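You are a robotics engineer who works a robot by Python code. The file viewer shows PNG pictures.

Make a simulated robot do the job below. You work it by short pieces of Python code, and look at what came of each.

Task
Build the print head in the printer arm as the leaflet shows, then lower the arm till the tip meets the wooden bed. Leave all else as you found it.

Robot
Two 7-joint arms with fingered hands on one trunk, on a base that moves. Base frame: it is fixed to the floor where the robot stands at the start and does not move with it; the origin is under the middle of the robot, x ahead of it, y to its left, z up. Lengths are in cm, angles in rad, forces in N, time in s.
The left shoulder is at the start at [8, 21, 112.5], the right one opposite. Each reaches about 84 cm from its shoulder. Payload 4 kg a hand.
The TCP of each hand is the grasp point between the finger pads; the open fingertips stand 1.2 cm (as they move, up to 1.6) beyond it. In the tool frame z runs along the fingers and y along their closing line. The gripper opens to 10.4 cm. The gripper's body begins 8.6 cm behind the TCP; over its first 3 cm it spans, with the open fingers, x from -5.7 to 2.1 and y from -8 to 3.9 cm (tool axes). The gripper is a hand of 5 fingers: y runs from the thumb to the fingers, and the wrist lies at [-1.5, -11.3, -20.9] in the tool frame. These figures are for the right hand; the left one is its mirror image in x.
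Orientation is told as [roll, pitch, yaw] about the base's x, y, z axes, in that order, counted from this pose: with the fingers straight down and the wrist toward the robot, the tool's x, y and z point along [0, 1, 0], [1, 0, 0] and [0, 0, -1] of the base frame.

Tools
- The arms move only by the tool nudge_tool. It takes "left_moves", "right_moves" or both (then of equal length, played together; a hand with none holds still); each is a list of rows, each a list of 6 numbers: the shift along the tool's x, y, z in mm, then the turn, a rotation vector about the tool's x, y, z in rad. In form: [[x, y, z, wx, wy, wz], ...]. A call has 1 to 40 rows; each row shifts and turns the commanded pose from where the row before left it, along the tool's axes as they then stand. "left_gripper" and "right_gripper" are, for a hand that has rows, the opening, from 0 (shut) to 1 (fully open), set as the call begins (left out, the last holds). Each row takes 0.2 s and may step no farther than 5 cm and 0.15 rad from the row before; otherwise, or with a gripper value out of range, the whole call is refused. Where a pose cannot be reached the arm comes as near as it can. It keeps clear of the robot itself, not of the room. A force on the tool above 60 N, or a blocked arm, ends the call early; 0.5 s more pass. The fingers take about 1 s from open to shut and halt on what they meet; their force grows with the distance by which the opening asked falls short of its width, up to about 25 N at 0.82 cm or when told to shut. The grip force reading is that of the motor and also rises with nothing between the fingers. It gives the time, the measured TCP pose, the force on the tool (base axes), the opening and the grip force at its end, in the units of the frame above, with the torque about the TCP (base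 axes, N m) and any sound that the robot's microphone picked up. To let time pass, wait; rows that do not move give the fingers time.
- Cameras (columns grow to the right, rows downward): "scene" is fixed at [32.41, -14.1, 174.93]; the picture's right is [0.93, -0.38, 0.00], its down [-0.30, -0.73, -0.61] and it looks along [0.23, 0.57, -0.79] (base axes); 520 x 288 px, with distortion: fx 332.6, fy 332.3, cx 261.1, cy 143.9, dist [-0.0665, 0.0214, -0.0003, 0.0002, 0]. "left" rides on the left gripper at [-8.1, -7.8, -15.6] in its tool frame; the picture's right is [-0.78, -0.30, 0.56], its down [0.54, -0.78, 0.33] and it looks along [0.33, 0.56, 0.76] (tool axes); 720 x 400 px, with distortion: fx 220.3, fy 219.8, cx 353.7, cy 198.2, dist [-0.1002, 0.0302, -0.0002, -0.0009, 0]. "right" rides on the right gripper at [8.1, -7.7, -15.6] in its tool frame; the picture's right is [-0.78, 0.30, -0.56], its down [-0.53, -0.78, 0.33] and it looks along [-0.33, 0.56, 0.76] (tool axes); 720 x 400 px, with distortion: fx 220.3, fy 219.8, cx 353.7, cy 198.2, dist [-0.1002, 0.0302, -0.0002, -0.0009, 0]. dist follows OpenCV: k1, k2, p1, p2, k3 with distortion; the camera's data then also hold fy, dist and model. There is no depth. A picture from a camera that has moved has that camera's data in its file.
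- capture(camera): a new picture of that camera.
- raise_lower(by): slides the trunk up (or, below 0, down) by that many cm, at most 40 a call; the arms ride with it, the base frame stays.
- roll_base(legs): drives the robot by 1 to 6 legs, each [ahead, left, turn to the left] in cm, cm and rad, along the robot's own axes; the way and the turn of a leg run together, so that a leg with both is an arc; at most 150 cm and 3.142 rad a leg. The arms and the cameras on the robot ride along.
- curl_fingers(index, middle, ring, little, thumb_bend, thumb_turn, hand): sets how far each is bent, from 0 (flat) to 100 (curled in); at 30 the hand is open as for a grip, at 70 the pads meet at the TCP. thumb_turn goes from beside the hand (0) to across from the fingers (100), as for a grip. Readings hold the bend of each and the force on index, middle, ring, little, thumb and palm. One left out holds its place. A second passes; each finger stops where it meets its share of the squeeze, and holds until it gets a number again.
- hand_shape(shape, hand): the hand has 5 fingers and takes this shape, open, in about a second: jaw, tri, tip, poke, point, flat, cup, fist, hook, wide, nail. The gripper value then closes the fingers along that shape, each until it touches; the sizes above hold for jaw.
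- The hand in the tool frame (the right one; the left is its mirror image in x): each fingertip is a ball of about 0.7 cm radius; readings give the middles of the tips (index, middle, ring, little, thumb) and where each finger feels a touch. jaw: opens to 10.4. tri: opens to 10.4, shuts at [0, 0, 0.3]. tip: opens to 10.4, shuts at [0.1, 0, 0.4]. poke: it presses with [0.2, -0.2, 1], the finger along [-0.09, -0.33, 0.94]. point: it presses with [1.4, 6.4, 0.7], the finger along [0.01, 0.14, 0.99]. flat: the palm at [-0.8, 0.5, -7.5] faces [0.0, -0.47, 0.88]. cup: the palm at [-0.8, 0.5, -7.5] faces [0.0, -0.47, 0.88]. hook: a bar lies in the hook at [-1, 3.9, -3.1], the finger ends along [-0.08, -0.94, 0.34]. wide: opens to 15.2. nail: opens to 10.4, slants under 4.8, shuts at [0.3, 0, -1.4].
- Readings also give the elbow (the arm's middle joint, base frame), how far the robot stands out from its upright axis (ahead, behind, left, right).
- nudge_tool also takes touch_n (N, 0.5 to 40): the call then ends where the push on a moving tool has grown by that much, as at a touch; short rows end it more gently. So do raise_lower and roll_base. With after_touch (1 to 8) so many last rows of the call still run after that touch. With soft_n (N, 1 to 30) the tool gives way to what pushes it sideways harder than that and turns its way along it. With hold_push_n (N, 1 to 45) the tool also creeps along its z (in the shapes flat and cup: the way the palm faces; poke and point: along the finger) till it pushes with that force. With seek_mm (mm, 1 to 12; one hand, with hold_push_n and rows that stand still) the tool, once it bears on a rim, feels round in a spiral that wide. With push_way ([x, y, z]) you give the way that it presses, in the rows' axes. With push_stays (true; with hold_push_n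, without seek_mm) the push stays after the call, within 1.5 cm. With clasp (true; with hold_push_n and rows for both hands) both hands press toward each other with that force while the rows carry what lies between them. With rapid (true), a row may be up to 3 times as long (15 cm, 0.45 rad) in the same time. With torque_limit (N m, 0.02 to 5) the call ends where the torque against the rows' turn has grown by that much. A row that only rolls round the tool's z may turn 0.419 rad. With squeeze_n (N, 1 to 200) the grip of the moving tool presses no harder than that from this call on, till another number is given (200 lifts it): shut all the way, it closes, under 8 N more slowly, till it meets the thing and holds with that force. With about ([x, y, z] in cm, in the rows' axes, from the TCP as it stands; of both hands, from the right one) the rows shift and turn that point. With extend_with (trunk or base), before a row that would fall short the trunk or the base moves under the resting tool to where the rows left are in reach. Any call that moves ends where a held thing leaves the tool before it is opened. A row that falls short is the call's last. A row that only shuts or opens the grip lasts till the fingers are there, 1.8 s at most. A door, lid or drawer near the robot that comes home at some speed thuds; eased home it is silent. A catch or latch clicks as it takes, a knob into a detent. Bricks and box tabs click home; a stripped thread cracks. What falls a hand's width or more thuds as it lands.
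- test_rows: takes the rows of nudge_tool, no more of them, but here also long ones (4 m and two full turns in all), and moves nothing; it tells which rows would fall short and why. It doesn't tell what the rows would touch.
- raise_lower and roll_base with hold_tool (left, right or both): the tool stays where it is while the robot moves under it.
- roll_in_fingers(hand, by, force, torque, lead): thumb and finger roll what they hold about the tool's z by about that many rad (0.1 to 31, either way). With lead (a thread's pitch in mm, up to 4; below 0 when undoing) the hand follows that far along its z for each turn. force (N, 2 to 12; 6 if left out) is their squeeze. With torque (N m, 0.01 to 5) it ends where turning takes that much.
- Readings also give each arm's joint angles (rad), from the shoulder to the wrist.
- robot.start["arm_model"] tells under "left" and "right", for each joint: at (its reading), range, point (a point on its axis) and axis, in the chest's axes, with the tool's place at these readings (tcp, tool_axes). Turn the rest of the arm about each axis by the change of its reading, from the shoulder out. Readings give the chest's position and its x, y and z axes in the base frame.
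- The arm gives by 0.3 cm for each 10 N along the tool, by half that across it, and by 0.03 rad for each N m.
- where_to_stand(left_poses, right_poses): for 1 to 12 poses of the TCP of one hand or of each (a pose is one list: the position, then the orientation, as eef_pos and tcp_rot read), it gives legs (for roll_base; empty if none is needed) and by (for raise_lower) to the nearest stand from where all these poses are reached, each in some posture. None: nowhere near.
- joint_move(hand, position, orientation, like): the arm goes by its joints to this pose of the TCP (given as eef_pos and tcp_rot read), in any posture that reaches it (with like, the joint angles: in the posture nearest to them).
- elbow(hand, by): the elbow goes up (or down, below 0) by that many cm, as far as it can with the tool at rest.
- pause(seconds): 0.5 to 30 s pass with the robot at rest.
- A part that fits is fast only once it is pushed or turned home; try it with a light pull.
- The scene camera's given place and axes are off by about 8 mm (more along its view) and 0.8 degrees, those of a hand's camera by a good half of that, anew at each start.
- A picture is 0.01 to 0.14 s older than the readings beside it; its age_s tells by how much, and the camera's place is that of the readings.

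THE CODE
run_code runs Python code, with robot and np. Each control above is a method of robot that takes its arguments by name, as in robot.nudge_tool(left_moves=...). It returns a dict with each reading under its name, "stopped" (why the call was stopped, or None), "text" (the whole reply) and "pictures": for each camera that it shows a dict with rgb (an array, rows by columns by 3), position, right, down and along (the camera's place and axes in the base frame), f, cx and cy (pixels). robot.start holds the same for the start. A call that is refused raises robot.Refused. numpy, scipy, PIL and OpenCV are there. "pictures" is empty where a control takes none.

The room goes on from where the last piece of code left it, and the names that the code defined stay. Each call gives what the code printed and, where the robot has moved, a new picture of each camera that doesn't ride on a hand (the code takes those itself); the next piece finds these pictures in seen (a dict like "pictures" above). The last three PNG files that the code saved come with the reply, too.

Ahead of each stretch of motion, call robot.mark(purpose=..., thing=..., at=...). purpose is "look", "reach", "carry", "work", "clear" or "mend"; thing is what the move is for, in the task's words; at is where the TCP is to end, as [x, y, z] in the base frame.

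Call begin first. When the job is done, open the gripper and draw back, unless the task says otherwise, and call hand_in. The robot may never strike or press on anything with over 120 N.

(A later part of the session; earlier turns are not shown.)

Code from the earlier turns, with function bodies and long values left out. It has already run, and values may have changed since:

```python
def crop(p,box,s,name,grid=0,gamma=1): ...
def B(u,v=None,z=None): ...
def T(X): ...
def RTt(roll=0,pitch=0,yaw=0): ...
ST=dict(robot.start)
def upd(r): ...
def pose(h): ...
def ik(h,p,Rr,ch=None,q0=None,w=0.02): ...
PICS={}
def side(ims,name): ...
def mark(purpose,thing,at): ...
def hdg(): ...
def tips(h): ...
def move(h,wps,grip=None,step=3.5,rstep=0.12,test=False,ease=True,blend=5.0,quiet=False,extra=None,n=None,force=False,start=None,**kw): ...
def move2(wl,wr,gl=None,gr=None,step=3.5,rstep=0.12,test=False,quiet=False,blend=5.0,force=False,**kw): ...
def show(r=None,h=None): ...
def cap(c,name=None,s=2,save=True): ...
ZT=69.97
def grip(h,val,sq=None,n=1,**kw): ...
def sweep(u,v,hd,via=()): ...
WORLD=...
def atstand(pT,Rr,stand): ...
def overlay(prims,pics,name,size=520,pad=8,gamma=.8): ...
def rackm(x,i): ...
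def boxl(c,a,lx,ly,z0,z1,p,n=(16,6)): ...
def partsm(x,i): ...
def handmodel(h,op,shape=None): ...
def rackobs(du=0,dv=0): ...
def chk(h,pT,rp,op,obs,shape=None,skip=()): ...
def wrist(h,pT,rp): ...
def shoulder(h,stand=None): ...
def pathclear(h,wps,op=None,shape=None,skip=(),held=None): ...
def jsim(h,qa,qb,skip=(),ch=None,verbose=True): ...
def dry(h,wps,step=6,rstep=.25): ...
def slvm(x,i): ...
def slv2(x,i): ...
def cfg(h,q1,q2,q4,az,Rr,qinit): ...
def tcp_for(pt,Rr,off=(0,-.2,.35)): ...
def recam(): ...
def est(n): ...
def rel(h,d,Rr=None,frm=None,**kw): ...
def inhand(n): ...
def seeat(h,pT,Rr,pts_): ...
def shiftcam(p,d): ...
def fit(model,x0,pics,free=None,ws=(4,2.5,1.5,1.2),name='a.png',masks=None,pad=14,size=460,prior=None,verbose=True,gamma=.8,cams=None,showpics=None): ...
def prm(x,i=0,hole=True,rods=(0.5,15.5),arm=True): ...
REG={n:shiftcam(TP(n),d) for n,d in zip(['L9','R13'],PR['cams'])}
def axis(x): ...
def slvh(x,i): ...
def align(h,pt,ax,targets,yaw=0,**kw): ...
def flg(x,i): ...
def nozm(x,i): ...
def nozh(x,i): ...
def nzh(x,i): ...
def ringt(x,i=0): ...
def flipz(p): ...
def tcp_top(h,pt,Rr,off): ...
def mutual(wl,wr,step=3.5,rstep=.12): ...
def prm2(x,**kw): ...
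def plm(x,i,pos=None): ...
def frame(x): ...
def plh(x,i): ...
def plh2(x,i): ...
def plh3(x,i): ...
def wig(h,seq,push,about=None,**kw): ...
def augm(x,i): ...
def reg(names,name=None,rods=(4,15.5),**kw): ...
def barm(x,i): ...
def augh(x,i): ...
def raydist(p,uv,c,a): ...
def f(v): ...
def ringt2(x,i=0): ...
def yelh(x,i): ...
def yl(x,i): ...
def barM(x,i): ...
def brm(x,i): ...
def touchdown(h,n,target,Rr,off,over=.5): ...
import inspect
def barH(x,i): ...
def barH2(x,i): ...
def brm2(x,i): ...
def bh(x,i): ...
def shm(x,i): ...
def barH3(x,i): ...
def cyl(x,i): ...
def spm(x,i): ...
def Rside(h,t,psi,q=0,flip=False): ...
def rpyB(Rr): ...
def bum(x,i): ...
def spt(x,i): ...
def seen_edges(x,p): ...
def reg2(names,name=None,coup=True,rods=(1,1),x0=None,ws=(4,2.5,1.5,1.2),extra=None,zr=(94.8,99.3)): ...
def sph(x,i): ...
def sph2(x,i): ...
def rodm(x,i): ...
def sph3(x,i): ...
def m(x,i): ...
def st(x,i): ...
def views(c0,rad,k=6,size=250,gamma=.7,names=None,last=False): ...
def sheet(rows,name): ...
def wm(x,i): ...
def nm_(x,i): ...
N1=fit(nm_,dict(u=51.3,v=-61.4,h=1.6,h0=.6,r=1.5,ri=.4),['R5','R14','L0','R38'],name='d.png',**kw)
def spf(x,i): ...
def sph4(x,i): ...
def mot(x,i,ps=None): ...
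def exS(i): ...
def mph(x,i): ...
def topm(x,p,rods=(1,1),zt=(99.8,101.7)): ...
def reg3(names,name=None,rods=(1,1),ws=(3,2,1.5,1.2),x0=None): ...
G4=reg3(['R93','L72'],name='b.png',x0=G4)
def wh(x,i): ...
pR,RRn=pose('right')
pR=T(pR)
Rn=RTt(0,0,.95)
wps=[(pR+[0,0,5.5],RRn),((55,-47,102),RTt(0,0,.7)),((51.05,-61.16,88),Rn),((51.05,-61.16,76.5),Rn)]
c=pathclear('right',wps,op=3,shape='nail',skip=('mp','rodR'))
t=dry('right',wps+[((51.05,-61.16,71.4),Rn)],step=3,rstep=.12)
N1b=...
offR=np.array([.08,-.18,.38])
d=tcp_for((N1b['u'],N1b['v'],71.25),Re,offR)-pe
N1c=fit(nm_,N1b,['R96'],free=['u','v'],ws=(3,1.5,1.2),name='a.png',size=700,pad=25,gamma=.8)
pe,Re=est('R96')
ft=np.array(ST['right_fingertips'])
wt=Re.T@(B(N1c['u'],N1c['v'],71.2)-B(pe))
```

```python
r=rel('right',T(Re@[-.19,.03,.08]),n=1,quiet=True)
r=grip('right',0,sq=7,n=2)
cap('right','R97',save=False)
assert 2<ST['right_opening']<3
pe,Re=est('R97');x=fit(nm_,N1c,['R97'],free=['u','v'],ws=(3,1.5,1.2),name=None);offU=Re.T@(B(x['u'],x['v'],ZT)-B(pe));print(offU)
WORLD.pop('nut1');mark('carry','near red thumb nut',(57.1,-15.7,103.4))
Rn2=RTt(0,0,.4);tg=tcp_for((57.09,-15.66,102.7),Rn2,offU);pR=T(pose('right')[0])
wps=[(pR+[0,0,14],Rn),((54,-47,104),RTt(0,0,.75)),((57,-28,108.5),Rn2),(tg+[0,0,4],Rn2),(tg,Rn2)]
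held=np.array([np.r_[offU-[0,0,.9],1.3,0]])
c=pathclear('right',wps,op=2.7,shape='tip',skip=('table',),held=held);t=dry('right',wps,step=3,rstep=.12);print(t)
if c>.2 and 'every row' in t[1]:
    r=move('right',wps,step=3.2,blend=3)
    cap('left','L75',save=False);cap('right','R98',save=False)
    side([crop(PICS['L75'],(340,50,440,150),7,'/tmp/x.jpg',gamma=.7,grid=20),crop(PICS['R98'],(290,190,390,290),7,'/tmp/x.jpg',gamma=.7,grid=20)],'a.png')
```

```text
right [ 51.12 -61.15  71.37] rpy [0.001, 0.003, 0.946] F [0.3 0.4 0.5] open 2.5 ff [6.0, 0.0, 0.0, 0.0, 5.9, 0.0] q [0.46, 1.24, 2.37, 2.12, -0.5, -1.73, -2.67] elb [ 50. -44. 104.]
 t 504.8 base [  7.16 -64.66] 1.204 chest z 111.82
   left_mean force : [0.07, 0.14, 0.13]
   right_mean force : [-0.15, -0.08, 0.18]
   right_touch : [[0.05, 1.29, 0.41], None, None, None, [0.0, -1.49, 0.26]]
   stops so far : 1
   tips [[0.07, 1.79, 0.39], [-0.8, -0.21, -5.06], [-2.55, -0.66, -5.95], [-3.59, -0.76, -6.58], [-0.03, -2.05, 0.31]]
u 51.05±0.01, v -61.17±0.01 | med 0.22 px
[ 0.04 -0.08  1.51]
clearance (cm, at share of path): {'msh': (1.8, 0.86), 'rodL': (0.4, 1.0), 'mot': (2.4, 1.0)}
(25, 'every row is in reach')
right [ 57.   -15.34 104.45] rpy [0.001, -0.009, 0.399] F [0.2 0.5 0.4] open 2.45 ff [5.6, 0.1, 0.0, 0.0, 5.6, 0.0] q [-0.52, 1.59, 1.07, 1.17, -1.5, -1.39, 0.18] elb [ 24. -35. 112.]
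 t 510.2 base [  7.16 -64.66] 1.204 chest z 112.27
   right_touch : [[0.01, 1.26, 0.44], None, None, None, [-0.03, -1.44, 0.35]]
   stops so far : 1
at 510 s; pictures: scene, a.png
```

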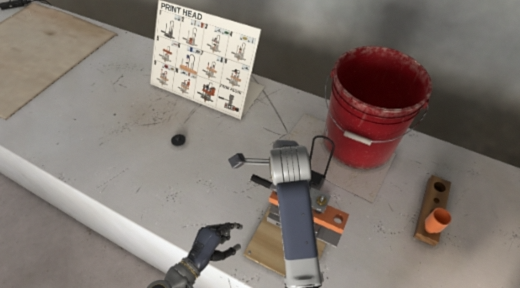

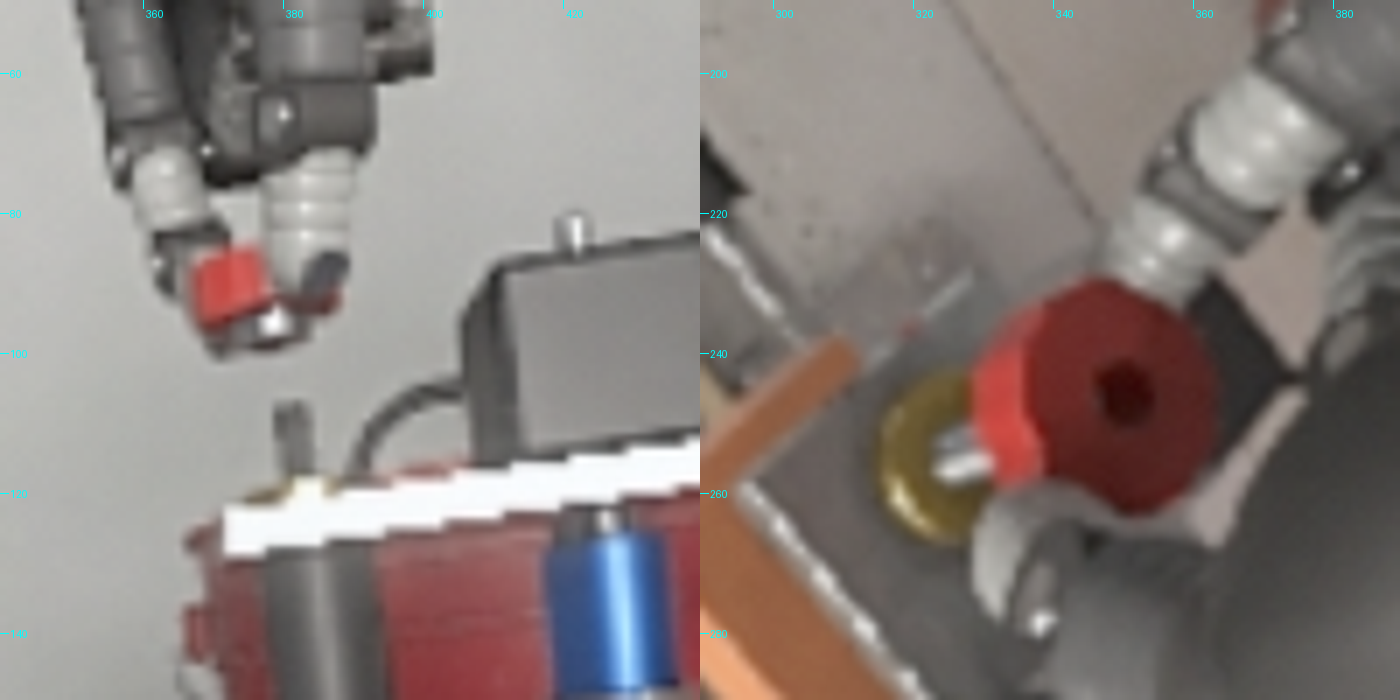

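```python
G4=reg3(['R98','L75'],name=None,x0=G4)
def nh(x,i):
    z=axis(x);c=np.array([x['u'],x['v'],x['z']]);c0=c+z*x['h0'];c1=c+z*x['h']
    if i==0: return [('circ',c1,x['r'],'far',z),('circ',c0,x['r'],'near',z),('circ',c1,x['ri'],'full',z),('circ',c1,x['r'],'near',z)]
    return [('circ',c,x['rc'],'far',z),('side',c0,c1,x['r']),('circ',c1,x['r'],'near',z),('circ',c0,x['r'],'near',z)]
pe,Re=est('R98');c=T(B(pe)+Re@offU);print(c)
NH=fit(nh,dict(u=c[0],v=c[1],z=c[2],tx=0,ty=0,h=1.65,h0=.5,ri=.37,r=1.38,rc=.8),[REG['R98'],REG['L75']],ws=(2.5,1.5,1.2),prior=dict(tx=.03,ty=.03,h=.05,h0=.1,ri=.03,r=.03,rc=.1),name='a.png',size=700,pad=14,gamma=.8)
```

```text
u 57.05±0.02, v -21.38±0.02, z 91.82±0.03, a 0.010±0.002, tx 0.037±0.007, ty -0.001±0.002, pu 57.12±0.02, pv -21.48±0.02, pz 98.87±0.03, pa -0.00±0.00, ptx -0.01±0.01, pty -0.01±0.00 | med 0.21 px
  cam offsets [[-0.04, -0.08, -0.12, 1.13, -1.86, 0.4], [0.06, -0.05, 0.02, 0.26, -1.19, 0.97]]
[ 56.96 -15.35 103.03]
u 56.98±0.02, v -15.51±0.02, z 102.96±0.02, tx 0.004±0.014, ty 0.010±0.010, h 1.65±0.03, h0 0.44±0.03, ri 0.37±0.01, r 1.39±0.01, rc 0.75±0.05 | med 0.18 px
at 510 s; pictures: a.png
```

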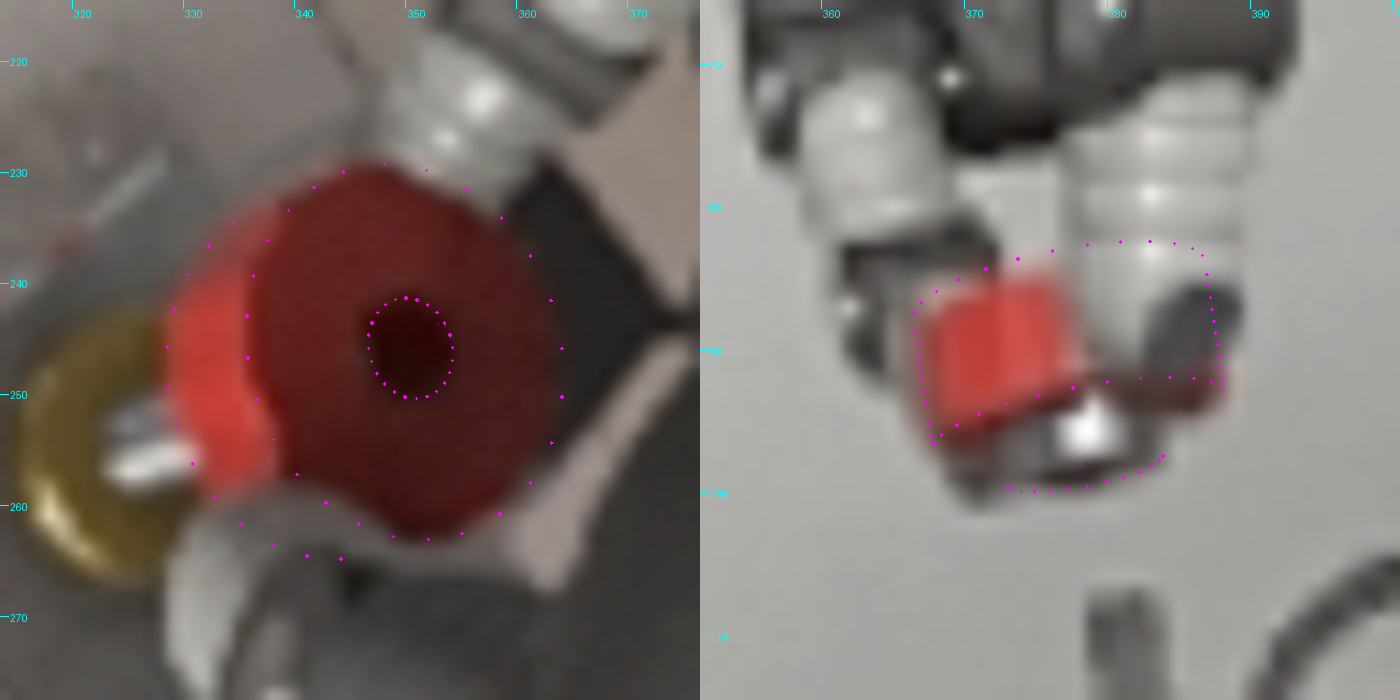

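```python
r=align('right',[56.98,-15.50,102.96],[0,.005,1],[[57.09,-15.66,102.4],[57.09,-15.66,100.6]],step=.2,touch_n=2.2,ease=False,blend=.1)
cap('left','L76',save=False);cap('right','R99',save=False)
G4=reg3(['R99','L76'],name=None,x0=G4)
pe,Re=est('R99');c=T(B(pe)+Re@offU);x=dict(NH);x.update(u=57.09,v=-15.66,z=c[2]-.07)
NH2=fit(nh,x,[REG['R99'],REG['L76']],free=['u','v','z','tx','ty'],ws=(2.5,1.5,1.2),prior=dict(tx=.03,ty=.03),name='a.png',size=700,pad=18,gamma=.8)
```

```text
STOPPED: stopped in row 9 (right hand): the force on the tool changed by as much as was asked; the commanded pose now lies on the row's line, as far along as the tool got
right [ 57.01 -15.78 103.47] rpy [0.001, -0.009, 0.399] F [-0.1 -0.3  1.4] open 2.45 ff [6.1, 0.0, 0.1, 0.0, 6.0, 0.0] q [-0.53, 1.56, 1.08, 1.21, -1.48, -1.37, 0.16] elb [ 23. -35. 111.]
 t 512.4 base [  7.16 -64.66] 1.204 chest z 112.27
   right_touch : [[0.0, 1.35, 0.36], None, None, None, [-0.03, -1.54, 0.25]]
   stops so far : 1
   stopped in row 9 (right hand) : the force on the tool changed by as much as was asked; the commanded pose now lies on the row's line, as far along as the tool got
u 57.05±0.02, v -21.38±0.02, z 91.82±0.03, a 0.010±0.002, tx 0.041±0.008, ty -0.006±0.002, pu 57.12±0.02, pv -21.49±0.02, pz 98.86±0.03, pa -0.00±0.00, ptx -0.01±0.01, pty -0.00±0.00 | med 0.21 px
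  cam offsets [[-0.13, 0.01, -0.05, -0.41, 1.35, -0.27], [0.06, -0.05, 0.02, 0.74, -1.27, 0.62]]
u 57.07±0.02, v -15.91±0.02, z 101.79±0.02, tx 0.004±0.013, ty -0.003±0.013 | med 0.28 px
at 512 s; pictures: scene, a.png
```

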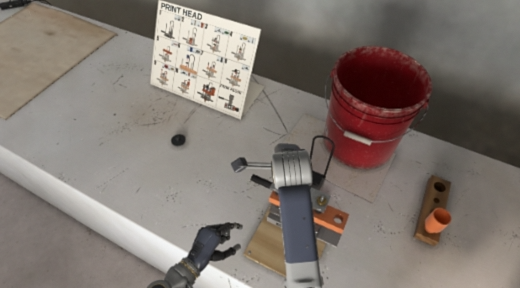

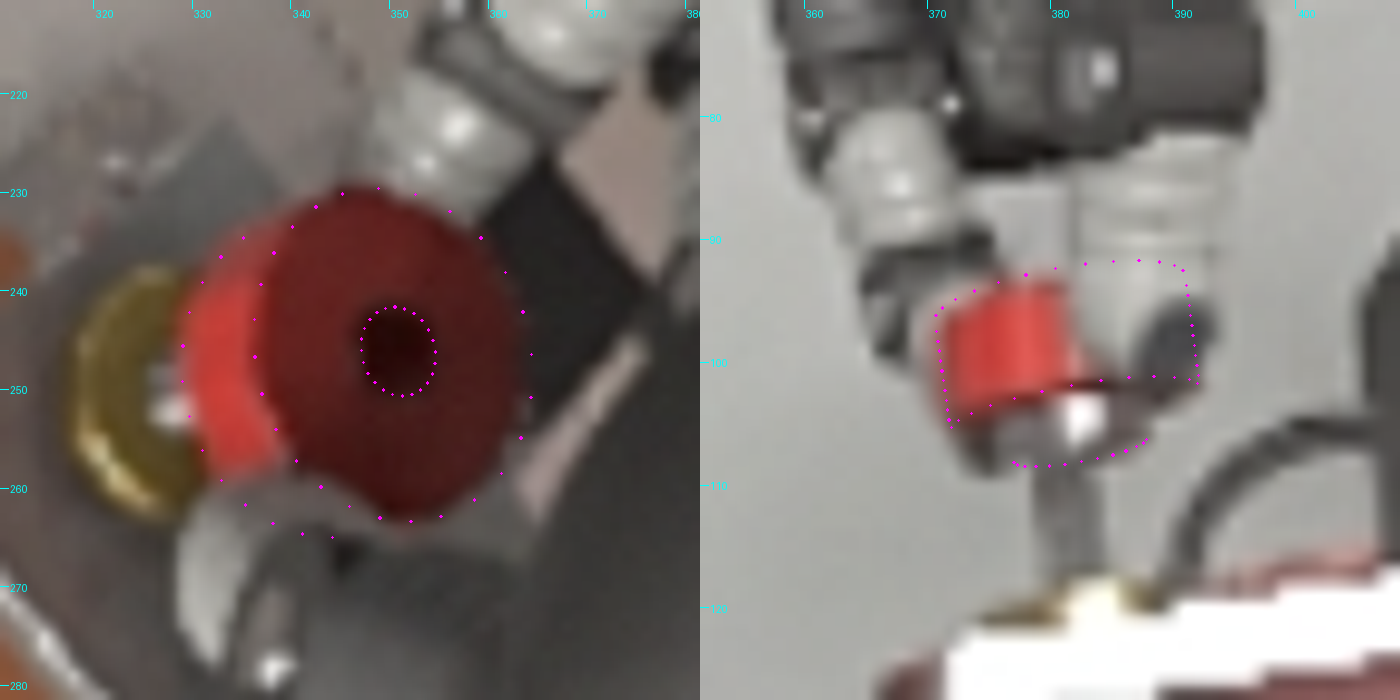

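```python
def rod2(x,i): return [('side',(x['u'],x['v'],100.2),(x['u'],x['v'],101.5),x['r'])]
for n in('L74','L75','L76'):
    p=REG.get(n) or REG['L75']
    if n=='L74': p=dict(REG['L75']);p['rgb']=PICS['L74']['rgb']
    print(n,end=' ');fit(rod2,dict(u=57.09,v=-15.66,r=.35),[p],free=['v','r'],ws=(1.5,1.2),name=None)
def wr_(x,i): return [('circ',(x['u'],x['v'],99.72),1.2,(-1.2,.6))]
x=fit(lambda x,i:[('circ',(x['u'],x['v'],101.85),.34,'far'),('side',(x['u'],x['v'],100.2),(x['u'],x['v'],101.7),.34)],dict(u=57.09,v=-15.66),[REG['R93']],ws=(1.5,1.2),name='b.png',size=400)
red=lambda im:(im[...,0].astype(float)-.5*(im[...,1].astype(float)+im[...,2]))
def redpic(p):
    q=dict(p);a=np.clip(red(p['rgb'])*2.2,0,255).astype(np.uint8);q['rgb']=np.stack([a]*3,-1);return q
def nh2(x,i):
    z=axis(x);c=np.array([x['u'],x['v'],x['z']]);c0=c+z*.44;c1=c+z*1.58
    if i==0: return [('circ',c1,1.39,'far',z),('circ',c0,1.39,'near',z),('circ',c1,.37,'full',z)]
    return [('side',c0,c1,1.39),('circ',c1,1.39,(-1.2,-.1),z),('circ',c0,1.39,(-1.2,-.1),z)]
for a,b,x0 in(('R98','L75',NH),('R99','L76',NH2)):
    fit(nh2,x0,[REG[a],redpic(REG[b])],free=['u','v','z'],ws=(1.5,1.2),name='a.png',size=600,pad=12)
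```

```text
L74 v -15.64±0.02, r 0.37±0.02 | med 0.15 px
L75 v -15.68±0.02, r 0.36±0.02 | med 0.11 px
L76 v -15.68±0.01, r 0.38±0.01 | med 0.10 px
u 57.03±0.01, v -15.72±0.01 | med 0.14 px
u 57.00±0.01, v -15.51±0.01, z 102.98±0.01 | med 0.30 px
u 57.06±0.01, v -15.90±0.01, z 101.84±0.01 | med 0.27 px
at 512 s; pictures: b.png, a.png
```

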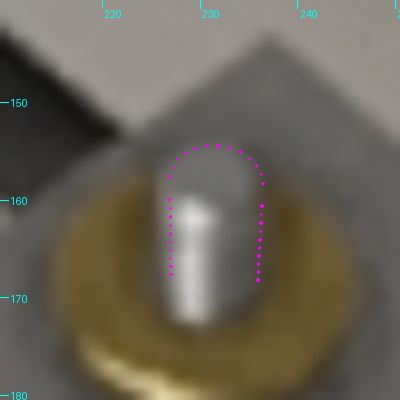

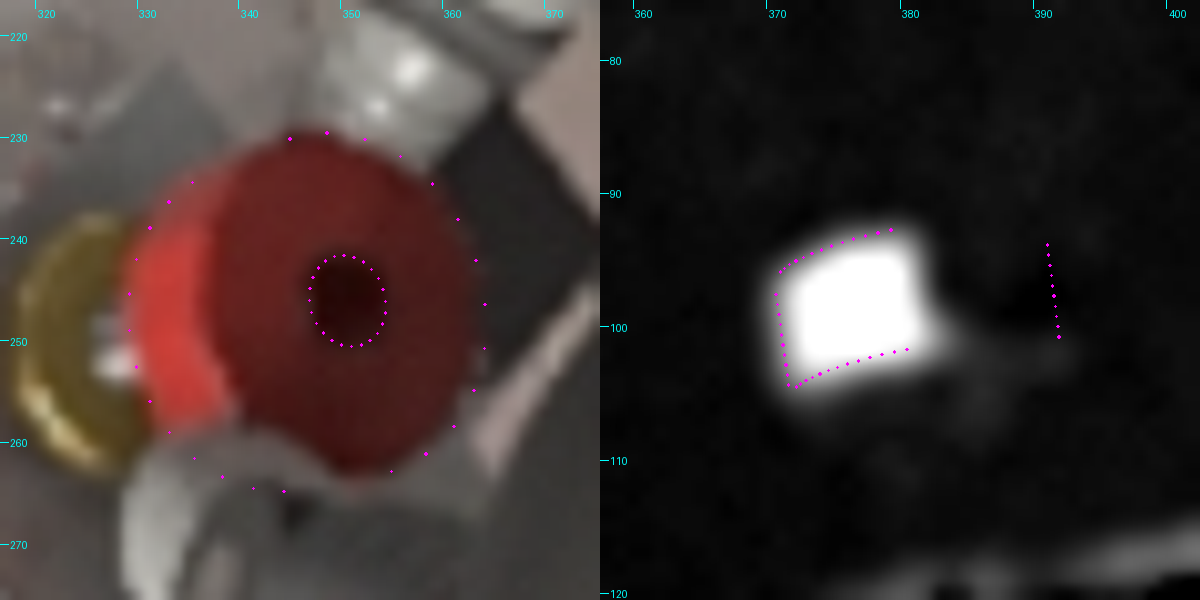

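```python
seq=[(0,.04,0),(0,.08,0),(.01,.12,0),(.01,.15,0),(.01,.18,0),(.01,.2,0),(.01,.2,0),(.01,.2,0)]
r=wig('right',seq,1.5);print(r['text'][-300:])
cap('left','L77',save=False);cap('right','R100',save=False)
G4=reg3(['R100','L77'],name=None,x0=G4)
x=dict(NH2);x.update(v=-15.7)
NH3=fit(nh2,x,[REG['R100'],redpic(REG['L77'])],free=['u','v','z'],ws=(3,2,1.5,1.2),name=None)
side([crop(PICS['L77'],(355,75,415,135),11,'/tmp/x.jpg',gamma=.7,grid=10),crop(PICS['R100'],(310,210,380,280),9.4,'/tmp/x.jpg',gamma=.7,grid=20)],'a.png')
```

```text
right [ 57.2  -15.53 103.09] rpy [0.001, -0.009, 0.399] F [-0.5  0.  -0.3] open 2.48 ff [6.0, 0.0, 0.1, 0.0, 5.9, 0.0] q [-0.53, 1.55, 1.08, 1.2, -1.48, -1.37, 0.17] elb [ 23. -35. 111.]
 t 514.4 base [  7.16 -64.66] 1.204 chest z 112.27
   left_mean force : [0.13, -0.03, 0.3]
   right_mean force : [-0.22, -0.27, -0.29]
   right_touch : [[0.06, 1.3, 0.45], None, None, None, [0.01, -1.46, 0.21]]
   stops so far : 1
  sank 0.38 moment [0.01, 0.02, 0.0]
ool's z of: [1.222, -2.269]
trunk travel left (down, up): [-49.7, 34.3]
robot x, y, heading: [47.58, -44.37, 1.914]
stands out: [70.2, 27.0, 27.9, 34.7]
chest position: [47.55, -43.4, 112.27]
chest axes: [[-0.3375, 0.9413, -0.0036], [-0.9413, -0.3375, 0.0001], [-0.0012, 0.0034, 1.0]]
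stops so far: 1
u 57.03±0.02, v -21.37±0.02, z 91.82±0.03, a 0.011±0.002, tx 0.038±0.008, ty -0.003±0.002, pu 57.11±0.02, pv -21.49±0.02, pz 98.84±0.03, pa -0.00±0.00, ptx -0.01±0.01, pty -0.00±0.00 | med 0.20 px
  cam offsets [[0.11, -0.03, 0.0, -0.17, -1.02, 0.82], [0.07, -0.05, 0.01, -0.05, -1.08, 0.7]]
u 57.05±0.01, v -15.63±0.01, z 101.43±0.01 | med 0.28 px
at 514 s; pictures: scene, a.png
```

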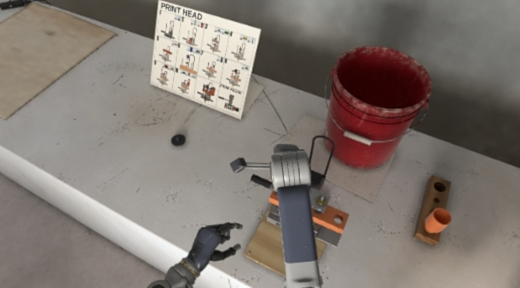

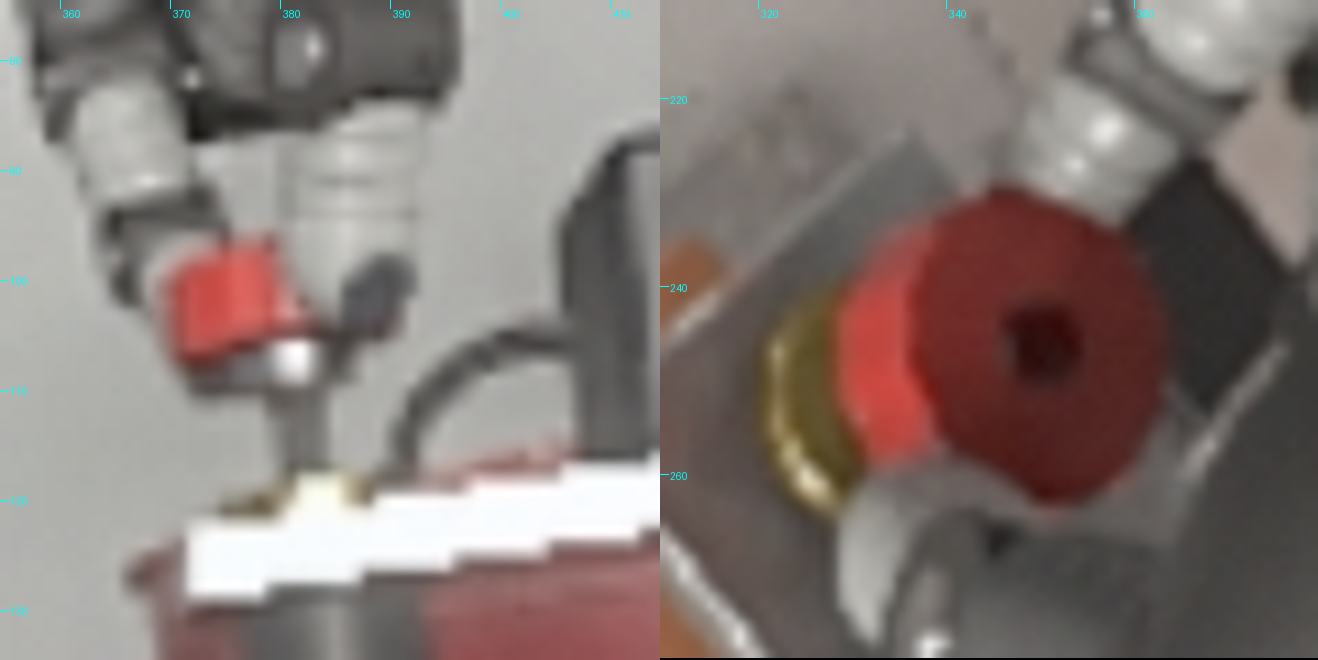

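```python
r=rel('right',[0,-.02,-1.6],step=.16,touch_n=2.5,ease=False);print(r['text'][-200:] if 'sound' in r['text'] else '')
cap('left','L78',save=False);cap('right','R101',save=False)
G4=reg3(['R101','L78'],name=None,x0=G4)
x=dict(NH3);x.update(z=ST['right_eef_pos'][2]-1.66)
NH4=fit(nh2,x,[REG['R101'],redpic(REG['L78'])],free=['u','v','z'],ws=(3,2,1.5,1.2),name=None)
side([crop(PICS['L78'],(355,75,415,135),11,'/tmp/x.jpg',gamma=.7,grid=10),crop(PICS['R101'],(310,210,380,280),9.4,'/tmp/x.jpg',gamma=.7,grid=20)],'a.png')
```

```text
STOPPED: stopped in row 8 (right hand): the force on the tool changed by as much as was asked; the commanded pose now lies on the row's line, as far along as the tool got
right [ 57.16 -15.59 102.27] rpy [0.001, -0.009, 0.399] F [0.5 0.5 1.3] open 2.47 ff [6.2, 0.0, 0.0, 0.0, 6.0, 0.1] q [-0.53, 1.53, 1.09, 1.21, -1.46, -1.36, 0.17] elb [ 23. -35. 110.]
 t 516.5 base [  7.16 -64.66] 1.204 chest z 112.27
   right_touch : [[0.03, 1.32, 0.42], None, None, None, [-0.01, -1.44, 0.28]]
   stops so far : 1
   stopped in row 8 (right hand) : the force on the tool changed by as much as was asked; the commanded pose now lies on the row's line, as far along as the tool got

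u 57.03±0.02, v -21.36±0.02, z 91.82±0.03, a 0.012±0.002, tx 0.044±0.008, ty -0.004±0.002, pu 57.11±0.02, pv -21.50±0.02, pz 98.86±0.03, pa -0.01±0.00, ptx -0.01±0.01, pty -0.00±0.00 | med 0.21 px
  cam offsets [[-0.03, -0.04, -0.1, 0.07, -1.16, 1.22], [0.05, -0.05, 0.03, 0.28, -1.34, 0.75]]
u 57.06±0.02, v -15.66±0.01, z 100.68±0.02 | med 0.34 px
at 516 s; pictures: scene, a.png
```

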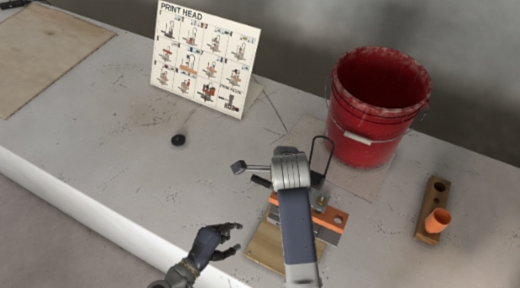

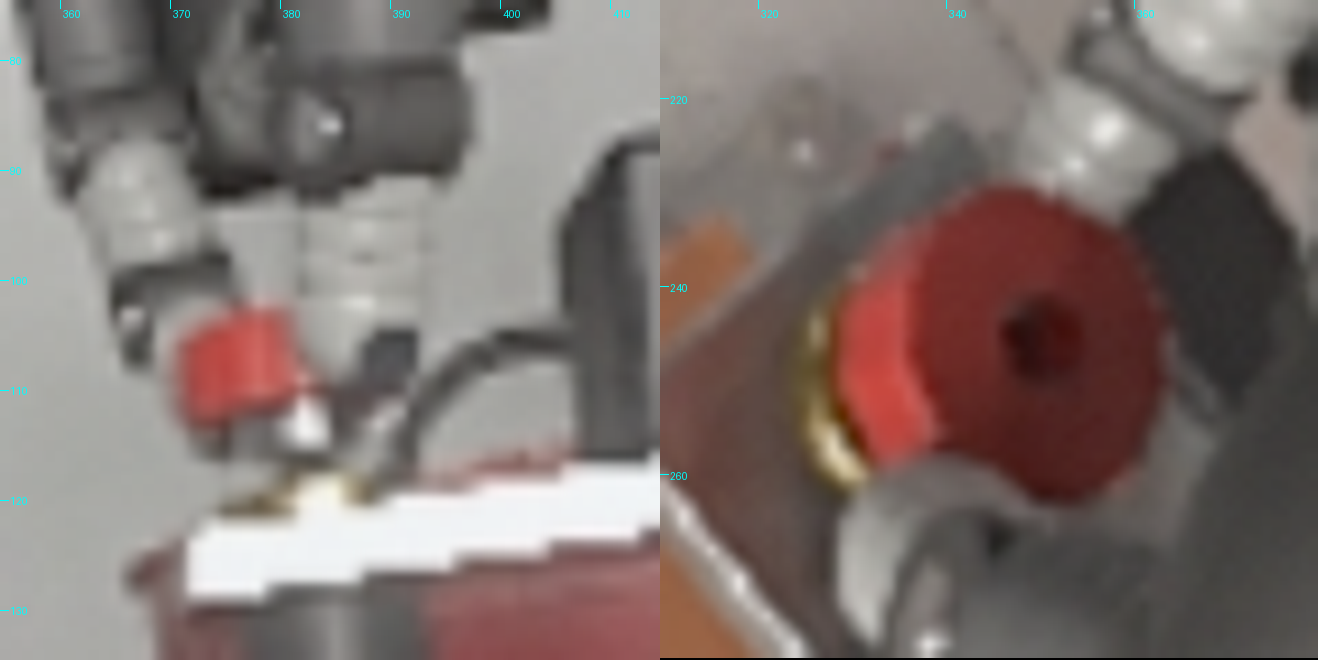

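```python
mark('work','near red thumb nut',(57.15,-15.6,101.6))
r=upd(robot.roll_in_fingers(hand='right',by=6.3,lead=2.0,force=6));show(r,'right');print(r['text'][:1500])
cap('left','L79',save=False);cap('right','R102',save=False)
G4=reg3(['R102','L79'],name=None,x0=G4)
x=dict(NH4);x.update(z=100.5)
NH5=fit(nh2,x,[REG['R102'],redpic(REG['L79'])],free=['u','v','z'],ws=(3,2,1.5,1.2),name=None)
side([crop(PICS['L79'],(355,75,415,135),11,'/tmp/x.jpg',gamma=.7,grid=10),crop(PICS['R102'],(310,210,380,280),9.4,'/tmp/x.jpg',gamma=.7,grid=20)],'a.png')
```

```text
right [ 57.01 -15.68 101.98] rpy [0.001, -0.009, 0.399] F [-0.   1.2  0.3] open 3.03 ff [0.0, 0.0, 0.0, 0.1, 0.0, 0.1] q [-0.54, 1.53, 1.09, 1.22, -1.46, -1.35, 0.17] elb [ 23. -35. 110.]
 t 537.0 base [  7.16 -64.66] 1.204 chest z 112.27
   stops so far : 1
   fingers rolled : 6.318
   strokes : 10
time_s: 537.0
left_eef_pos: [39.17, 19.51, 89.5]
left_tcp_rot: [-0.696, -0.741, 1.052]
left_force: [-0.2, 0.1, 0.6]
left_moment: [-0.03, 0.0, 0.0]
left_opening: 3.93
left_finger_force: 0.0
left_shape: tip
left_bend: [55.0, 93.0, 95.0, 96.0, 54.0, 100.0]
left_finger forces: [0.0, 0.0, 0.0, 0.0, 0.1, 0.1]
left_fingertips: [[-0.06, 2.59, 0.38], [0.85, -0.37, -4.71], [2.49, -0.67, -5.5], [3.7, -0.86, -6.25], [-0.05, -2.68, 0.27]]
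left_joint angles: [-0.059, 1.04, -0.62, 0.464, 2.124, -1.075, -1.216]
left_elbow: [17.23, -19.33, 95.58]
right_eef_pos: [53.45, 25.27, 101.98]
right_tcp_rot: [0.001, -0.009, 1.109]
right_force: [-0.8, 0.9, 0.3]
right_moment: [0.04, -0.01, -0.01]
right_opening: 3.03
right_finger_force: 0.1
right_shape: tip
right_bend: [59.0, 96.0, 97.0, 99.0, 60.0, 100.0]
right_finger forces: [0.0, 0.0, 0.0, 0.1, 0.0, 0.1]
right_fingertips: [[0.57, 2.04, 0.44], [-0.84, -0.33, -5.11], [-2.51, -0.66, -5.7], [-3.58, -0.69, -6.5], [-0.71, -2.33, 0.25]]
right_joint angles: [-0.536, 1.529, 1.089, 1.215, -1.461, -1.354, 0.173]
right_elbow: [40.52, -11.57, 110.16]
trunk travel left (down, up): [-49.7, 34.3]
robot x, y, heading: [47.58, -44.37, 1.914]
stands out: [70.2, 27.0, 27.9, 34.7]
chest position: [47.55, -43.4, 112.27]
chest axes: [[-0.3375, 0.9413, -0.0036], [-0.9413, -0.3375, 0.0], [-0.0012, 0.0034, 1.0]]
stops so far: 1
fingers rolled: 6.318
strokes: 10
u 57.03±0.02, v -21.36±0.02, z 91.82±0.03, a 0.012±0.002, tx 0.042±0.008, ty -0.004±0.002, pu 57.09±0.02, pv -21.50±0.02, pz 98.85±0.03, pa -0.01±0.00, ptx -0.01±0.01, pty 0.00±0.00 | med 0.20 px
  cam offsets [[0.03, -0.12, 0.03, -1.07, -0.03, -0.04], [0.06, -0.05, 0.02, -0.01, -1.42, 0.68]]
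u 57.10±0.01, v -15.63±0.01, z 100.51±0.01 | med 0.25 px
at 537 s; pictures: scene, a.png
```

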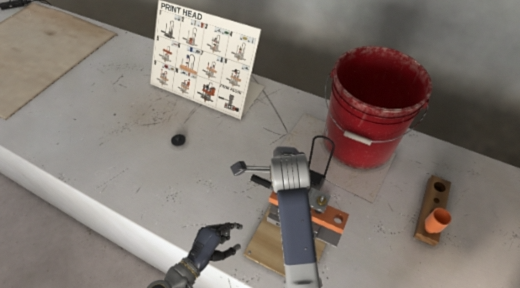

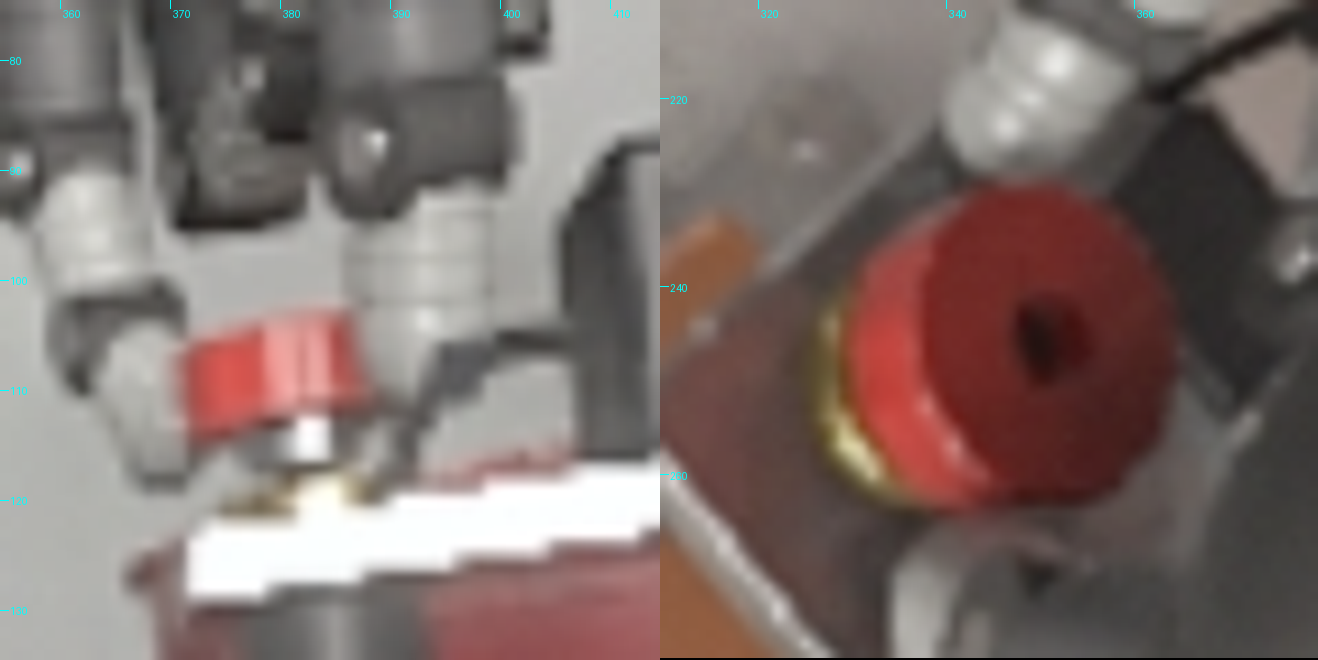

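```python
import time;t0=time.time()
r=upd(robot.roll_in_fingers(hand='right',by=31,lead=1.25,force=7));show(r,'right');print(r['text'][-400:],time.time()-t0)
cap('left','L80',save=False);cap('right','R103',save=False)
G4=reg3(['R103','L80'],name=None,x0=G4)
x=dict(NH5);x.update(z=100.15)
NH6=fit(nh2,x,[REG['R103'],redpic(REG['L80'])],free=['u','v','z'],ws=(3,2,1.5,1.2),name=None)
side([crop(PICS['L80'],(355,75,415,135),11,'/tmp/x.jpg',gamma=.7,grid=10),crop(PICS['R103'],(310,210,380,280),9.4,'/tmp/x.jpg',gamma=.7,grid=20)],'a.png')
```

```text
STOPPED: the force on the tool changed by as much as was asked; the commanded pose is now the measured one
right [ 57.72 -15.79 104.15] rpy [0.003, 0.007, 1.702] F [0.3 0.2 3.7] open 9.79 ff [0.0, 0.0, 0.0, 0.1, 3.0, 0.0] q [-0.07, 1.49, 0.82, 1.04, -0.42, -1.87, -1.0] elb [ 37. -36. 108.]
 t 643.8 base [  7.16 -64.66] 1.204 chest z 112.04
   right_touch : [None, None, None, None, [-0.08, -6.01, 0.69]]
   stops so far : 1
   fingers rolled : 18.064
   strokes : 27
ft (down, up): [-49.6, 34.4]
robot x, y, heading: [47.58, -44.37, 1.914]
stands out: [70.2, 27.0, 27.9, 41.8]
chest position: [47.55, -43.54, 112.04]
chest axes: [[-0.3374, 0.9414, -0.0032], [-0.9414, -0.3374, 0.0002], [-0.0009, 0.0031, 1.0]]
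stops so far: 1
stopped: the force on the tool changed by as much as was asked; the commanded pose is now the measured one
fingers rolled: 18.064
strokes: 27 255.25044751167297
u 56.98±0.02, v -21.40±0.02, z 91.82±0.03, a 0.007±0.002, tx 0.040±0.007, ty 0.009±0.002, pu 57.11±0.02, pv -21.51±0.02, pz 98.81±0.03, pa -0.00±0.00, ptx 0.01±0.01, pty 0.02±0.00 | med 0.26 px
  cam offsets [[0.01, -0.07, -0.02, 1.39, -1.22, -1.88], [0.02, -0.05, 0.13, 1.74, -0.91, 0.99]]
u 57.03±0.01, v -15.64±0.01, z 100.06±0.02 | med 0.31 px
at 644 s; pictures: scene, a.png
```

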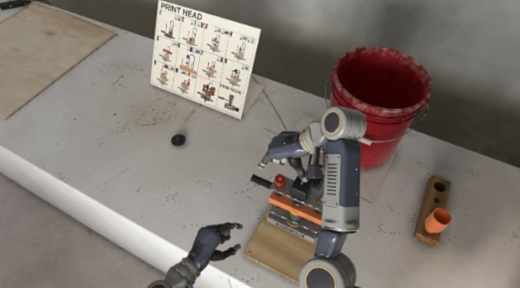

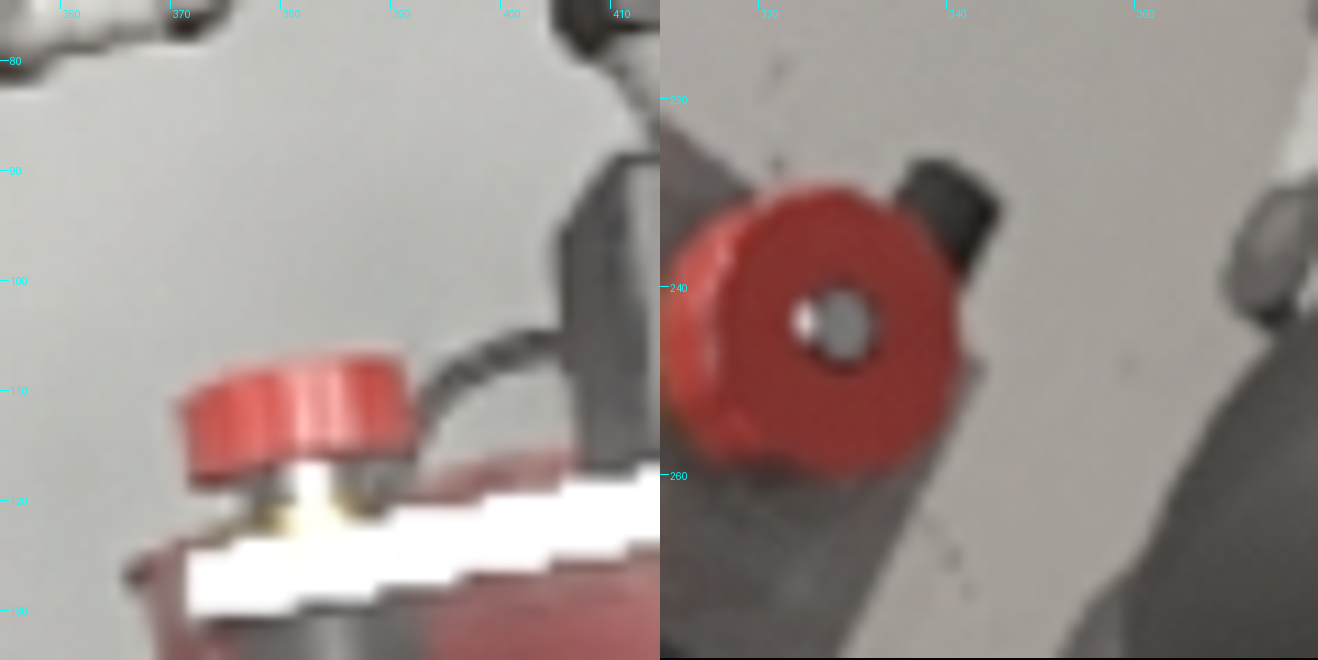

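```python
print(r['text'])
a=crop(PICS['L80'],(300,20,560,300),3,'/tmp/x.jpg',gamma=.8,grid=20)
b=crop(PICS['L79'],(300,20,560,300),3,'/tmp/x.jpg',gamma=.8,grid=20)
side([b,a],'a.png')
crop(PICS['R103'],(0,0,720,400),2,'b.png',gamma=.8)
print(tips('right'))
```

```text
time_s: 643.8
left_eef_pos: [39.2, 19.49, 89.53]
left_tcp_rot: [-0.696, -0.741, 1.052]
left_force: [0.2, 0.6, -0.7]
left_moment: [0.01, -0.01, 0.02]
left_opening: 3.9
left_finger_force: 0.1
left_shape: tip
left_bend: [55.0, 93.0, 95.0, 96.0, 54.0, 100.0]
left_finger forces: [0.1, 0.1, 0.0, 0.0, 0.0, 0.0]
left_fingertips: [[-0.06, 2.59, 0.38], [0.85, -0.37, -4.71], [2.49, -0.67, -5.5], [3.7, -0.86, -6.25], [-0.05, -2.68, 0.27]]
left_joint angles: [-0.058, 1.04, -0.621, 0.471, 2.122, -1.073, -1.21]
left_elbow: [16.98, -19.69, 95.34]
right_eef_pos: [54.07, 25.65, 104.15]
right_tcp_rot: [0.003, 0.007, 2.412]
right_force: [0.1, 0.3, 3.7]
right_moment: [-0.1, -0.16, 0.01]
right_opening: 9.79
right_finger_force: 0.1
right_shape: tip
right_bend: [31.0, 93.0, 95.0, 96.0, 10.0, 98.0]
right_finger forces: [0.0, 0.0, 0.0, 0.1, 3.0, 0.0]
right_fingertips: [[-0.01, 5.6, 0.31], [-0.94, -0.37, -4.72], [-2.49, -0.82, -5.45], [-3.62, -0.77, -6.1], [-0.05, -6.0, 0.08]]
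right_touch: [-, -, -, -, [-0.08, -6.01, 0.69]]
right_joint angles: [-0.07, 1.489, 0.824, 1.042, -0.415, -1.868, -1.0]
right_elbow: [51.34, -2.82, 108.25]
trunk travel left (down, up): [-49.6, 34.4]
robot x, y, heading: [47.58, -44.37, 1.914]
stands out: [70.2, 27.0, 27.9, 41.8]
chest position: [47.55, -43.54, 112.04]
chest axes: [[-0.3374, 0.9414, -0.0032], [-0.9414, -0.3374, 0.0002], [-0.0009, 0.0031, 1.0]]
stops so far: 1
stopped: the force on the tool changed by as much as was asked; the commanded pose is now the measured one
fingers rolled: 18.064
strokes: 27
[[ 57.   -10.24 103.8 ]
 [ 58.71 -16.   108.87]
 [ 60.31 -16.24 109.6 ]
 [ 61.43 -16.04 110.24]
 [ 58.56 -21.74 104.11]]
at 644 s; pictures: a.png, b.png
```

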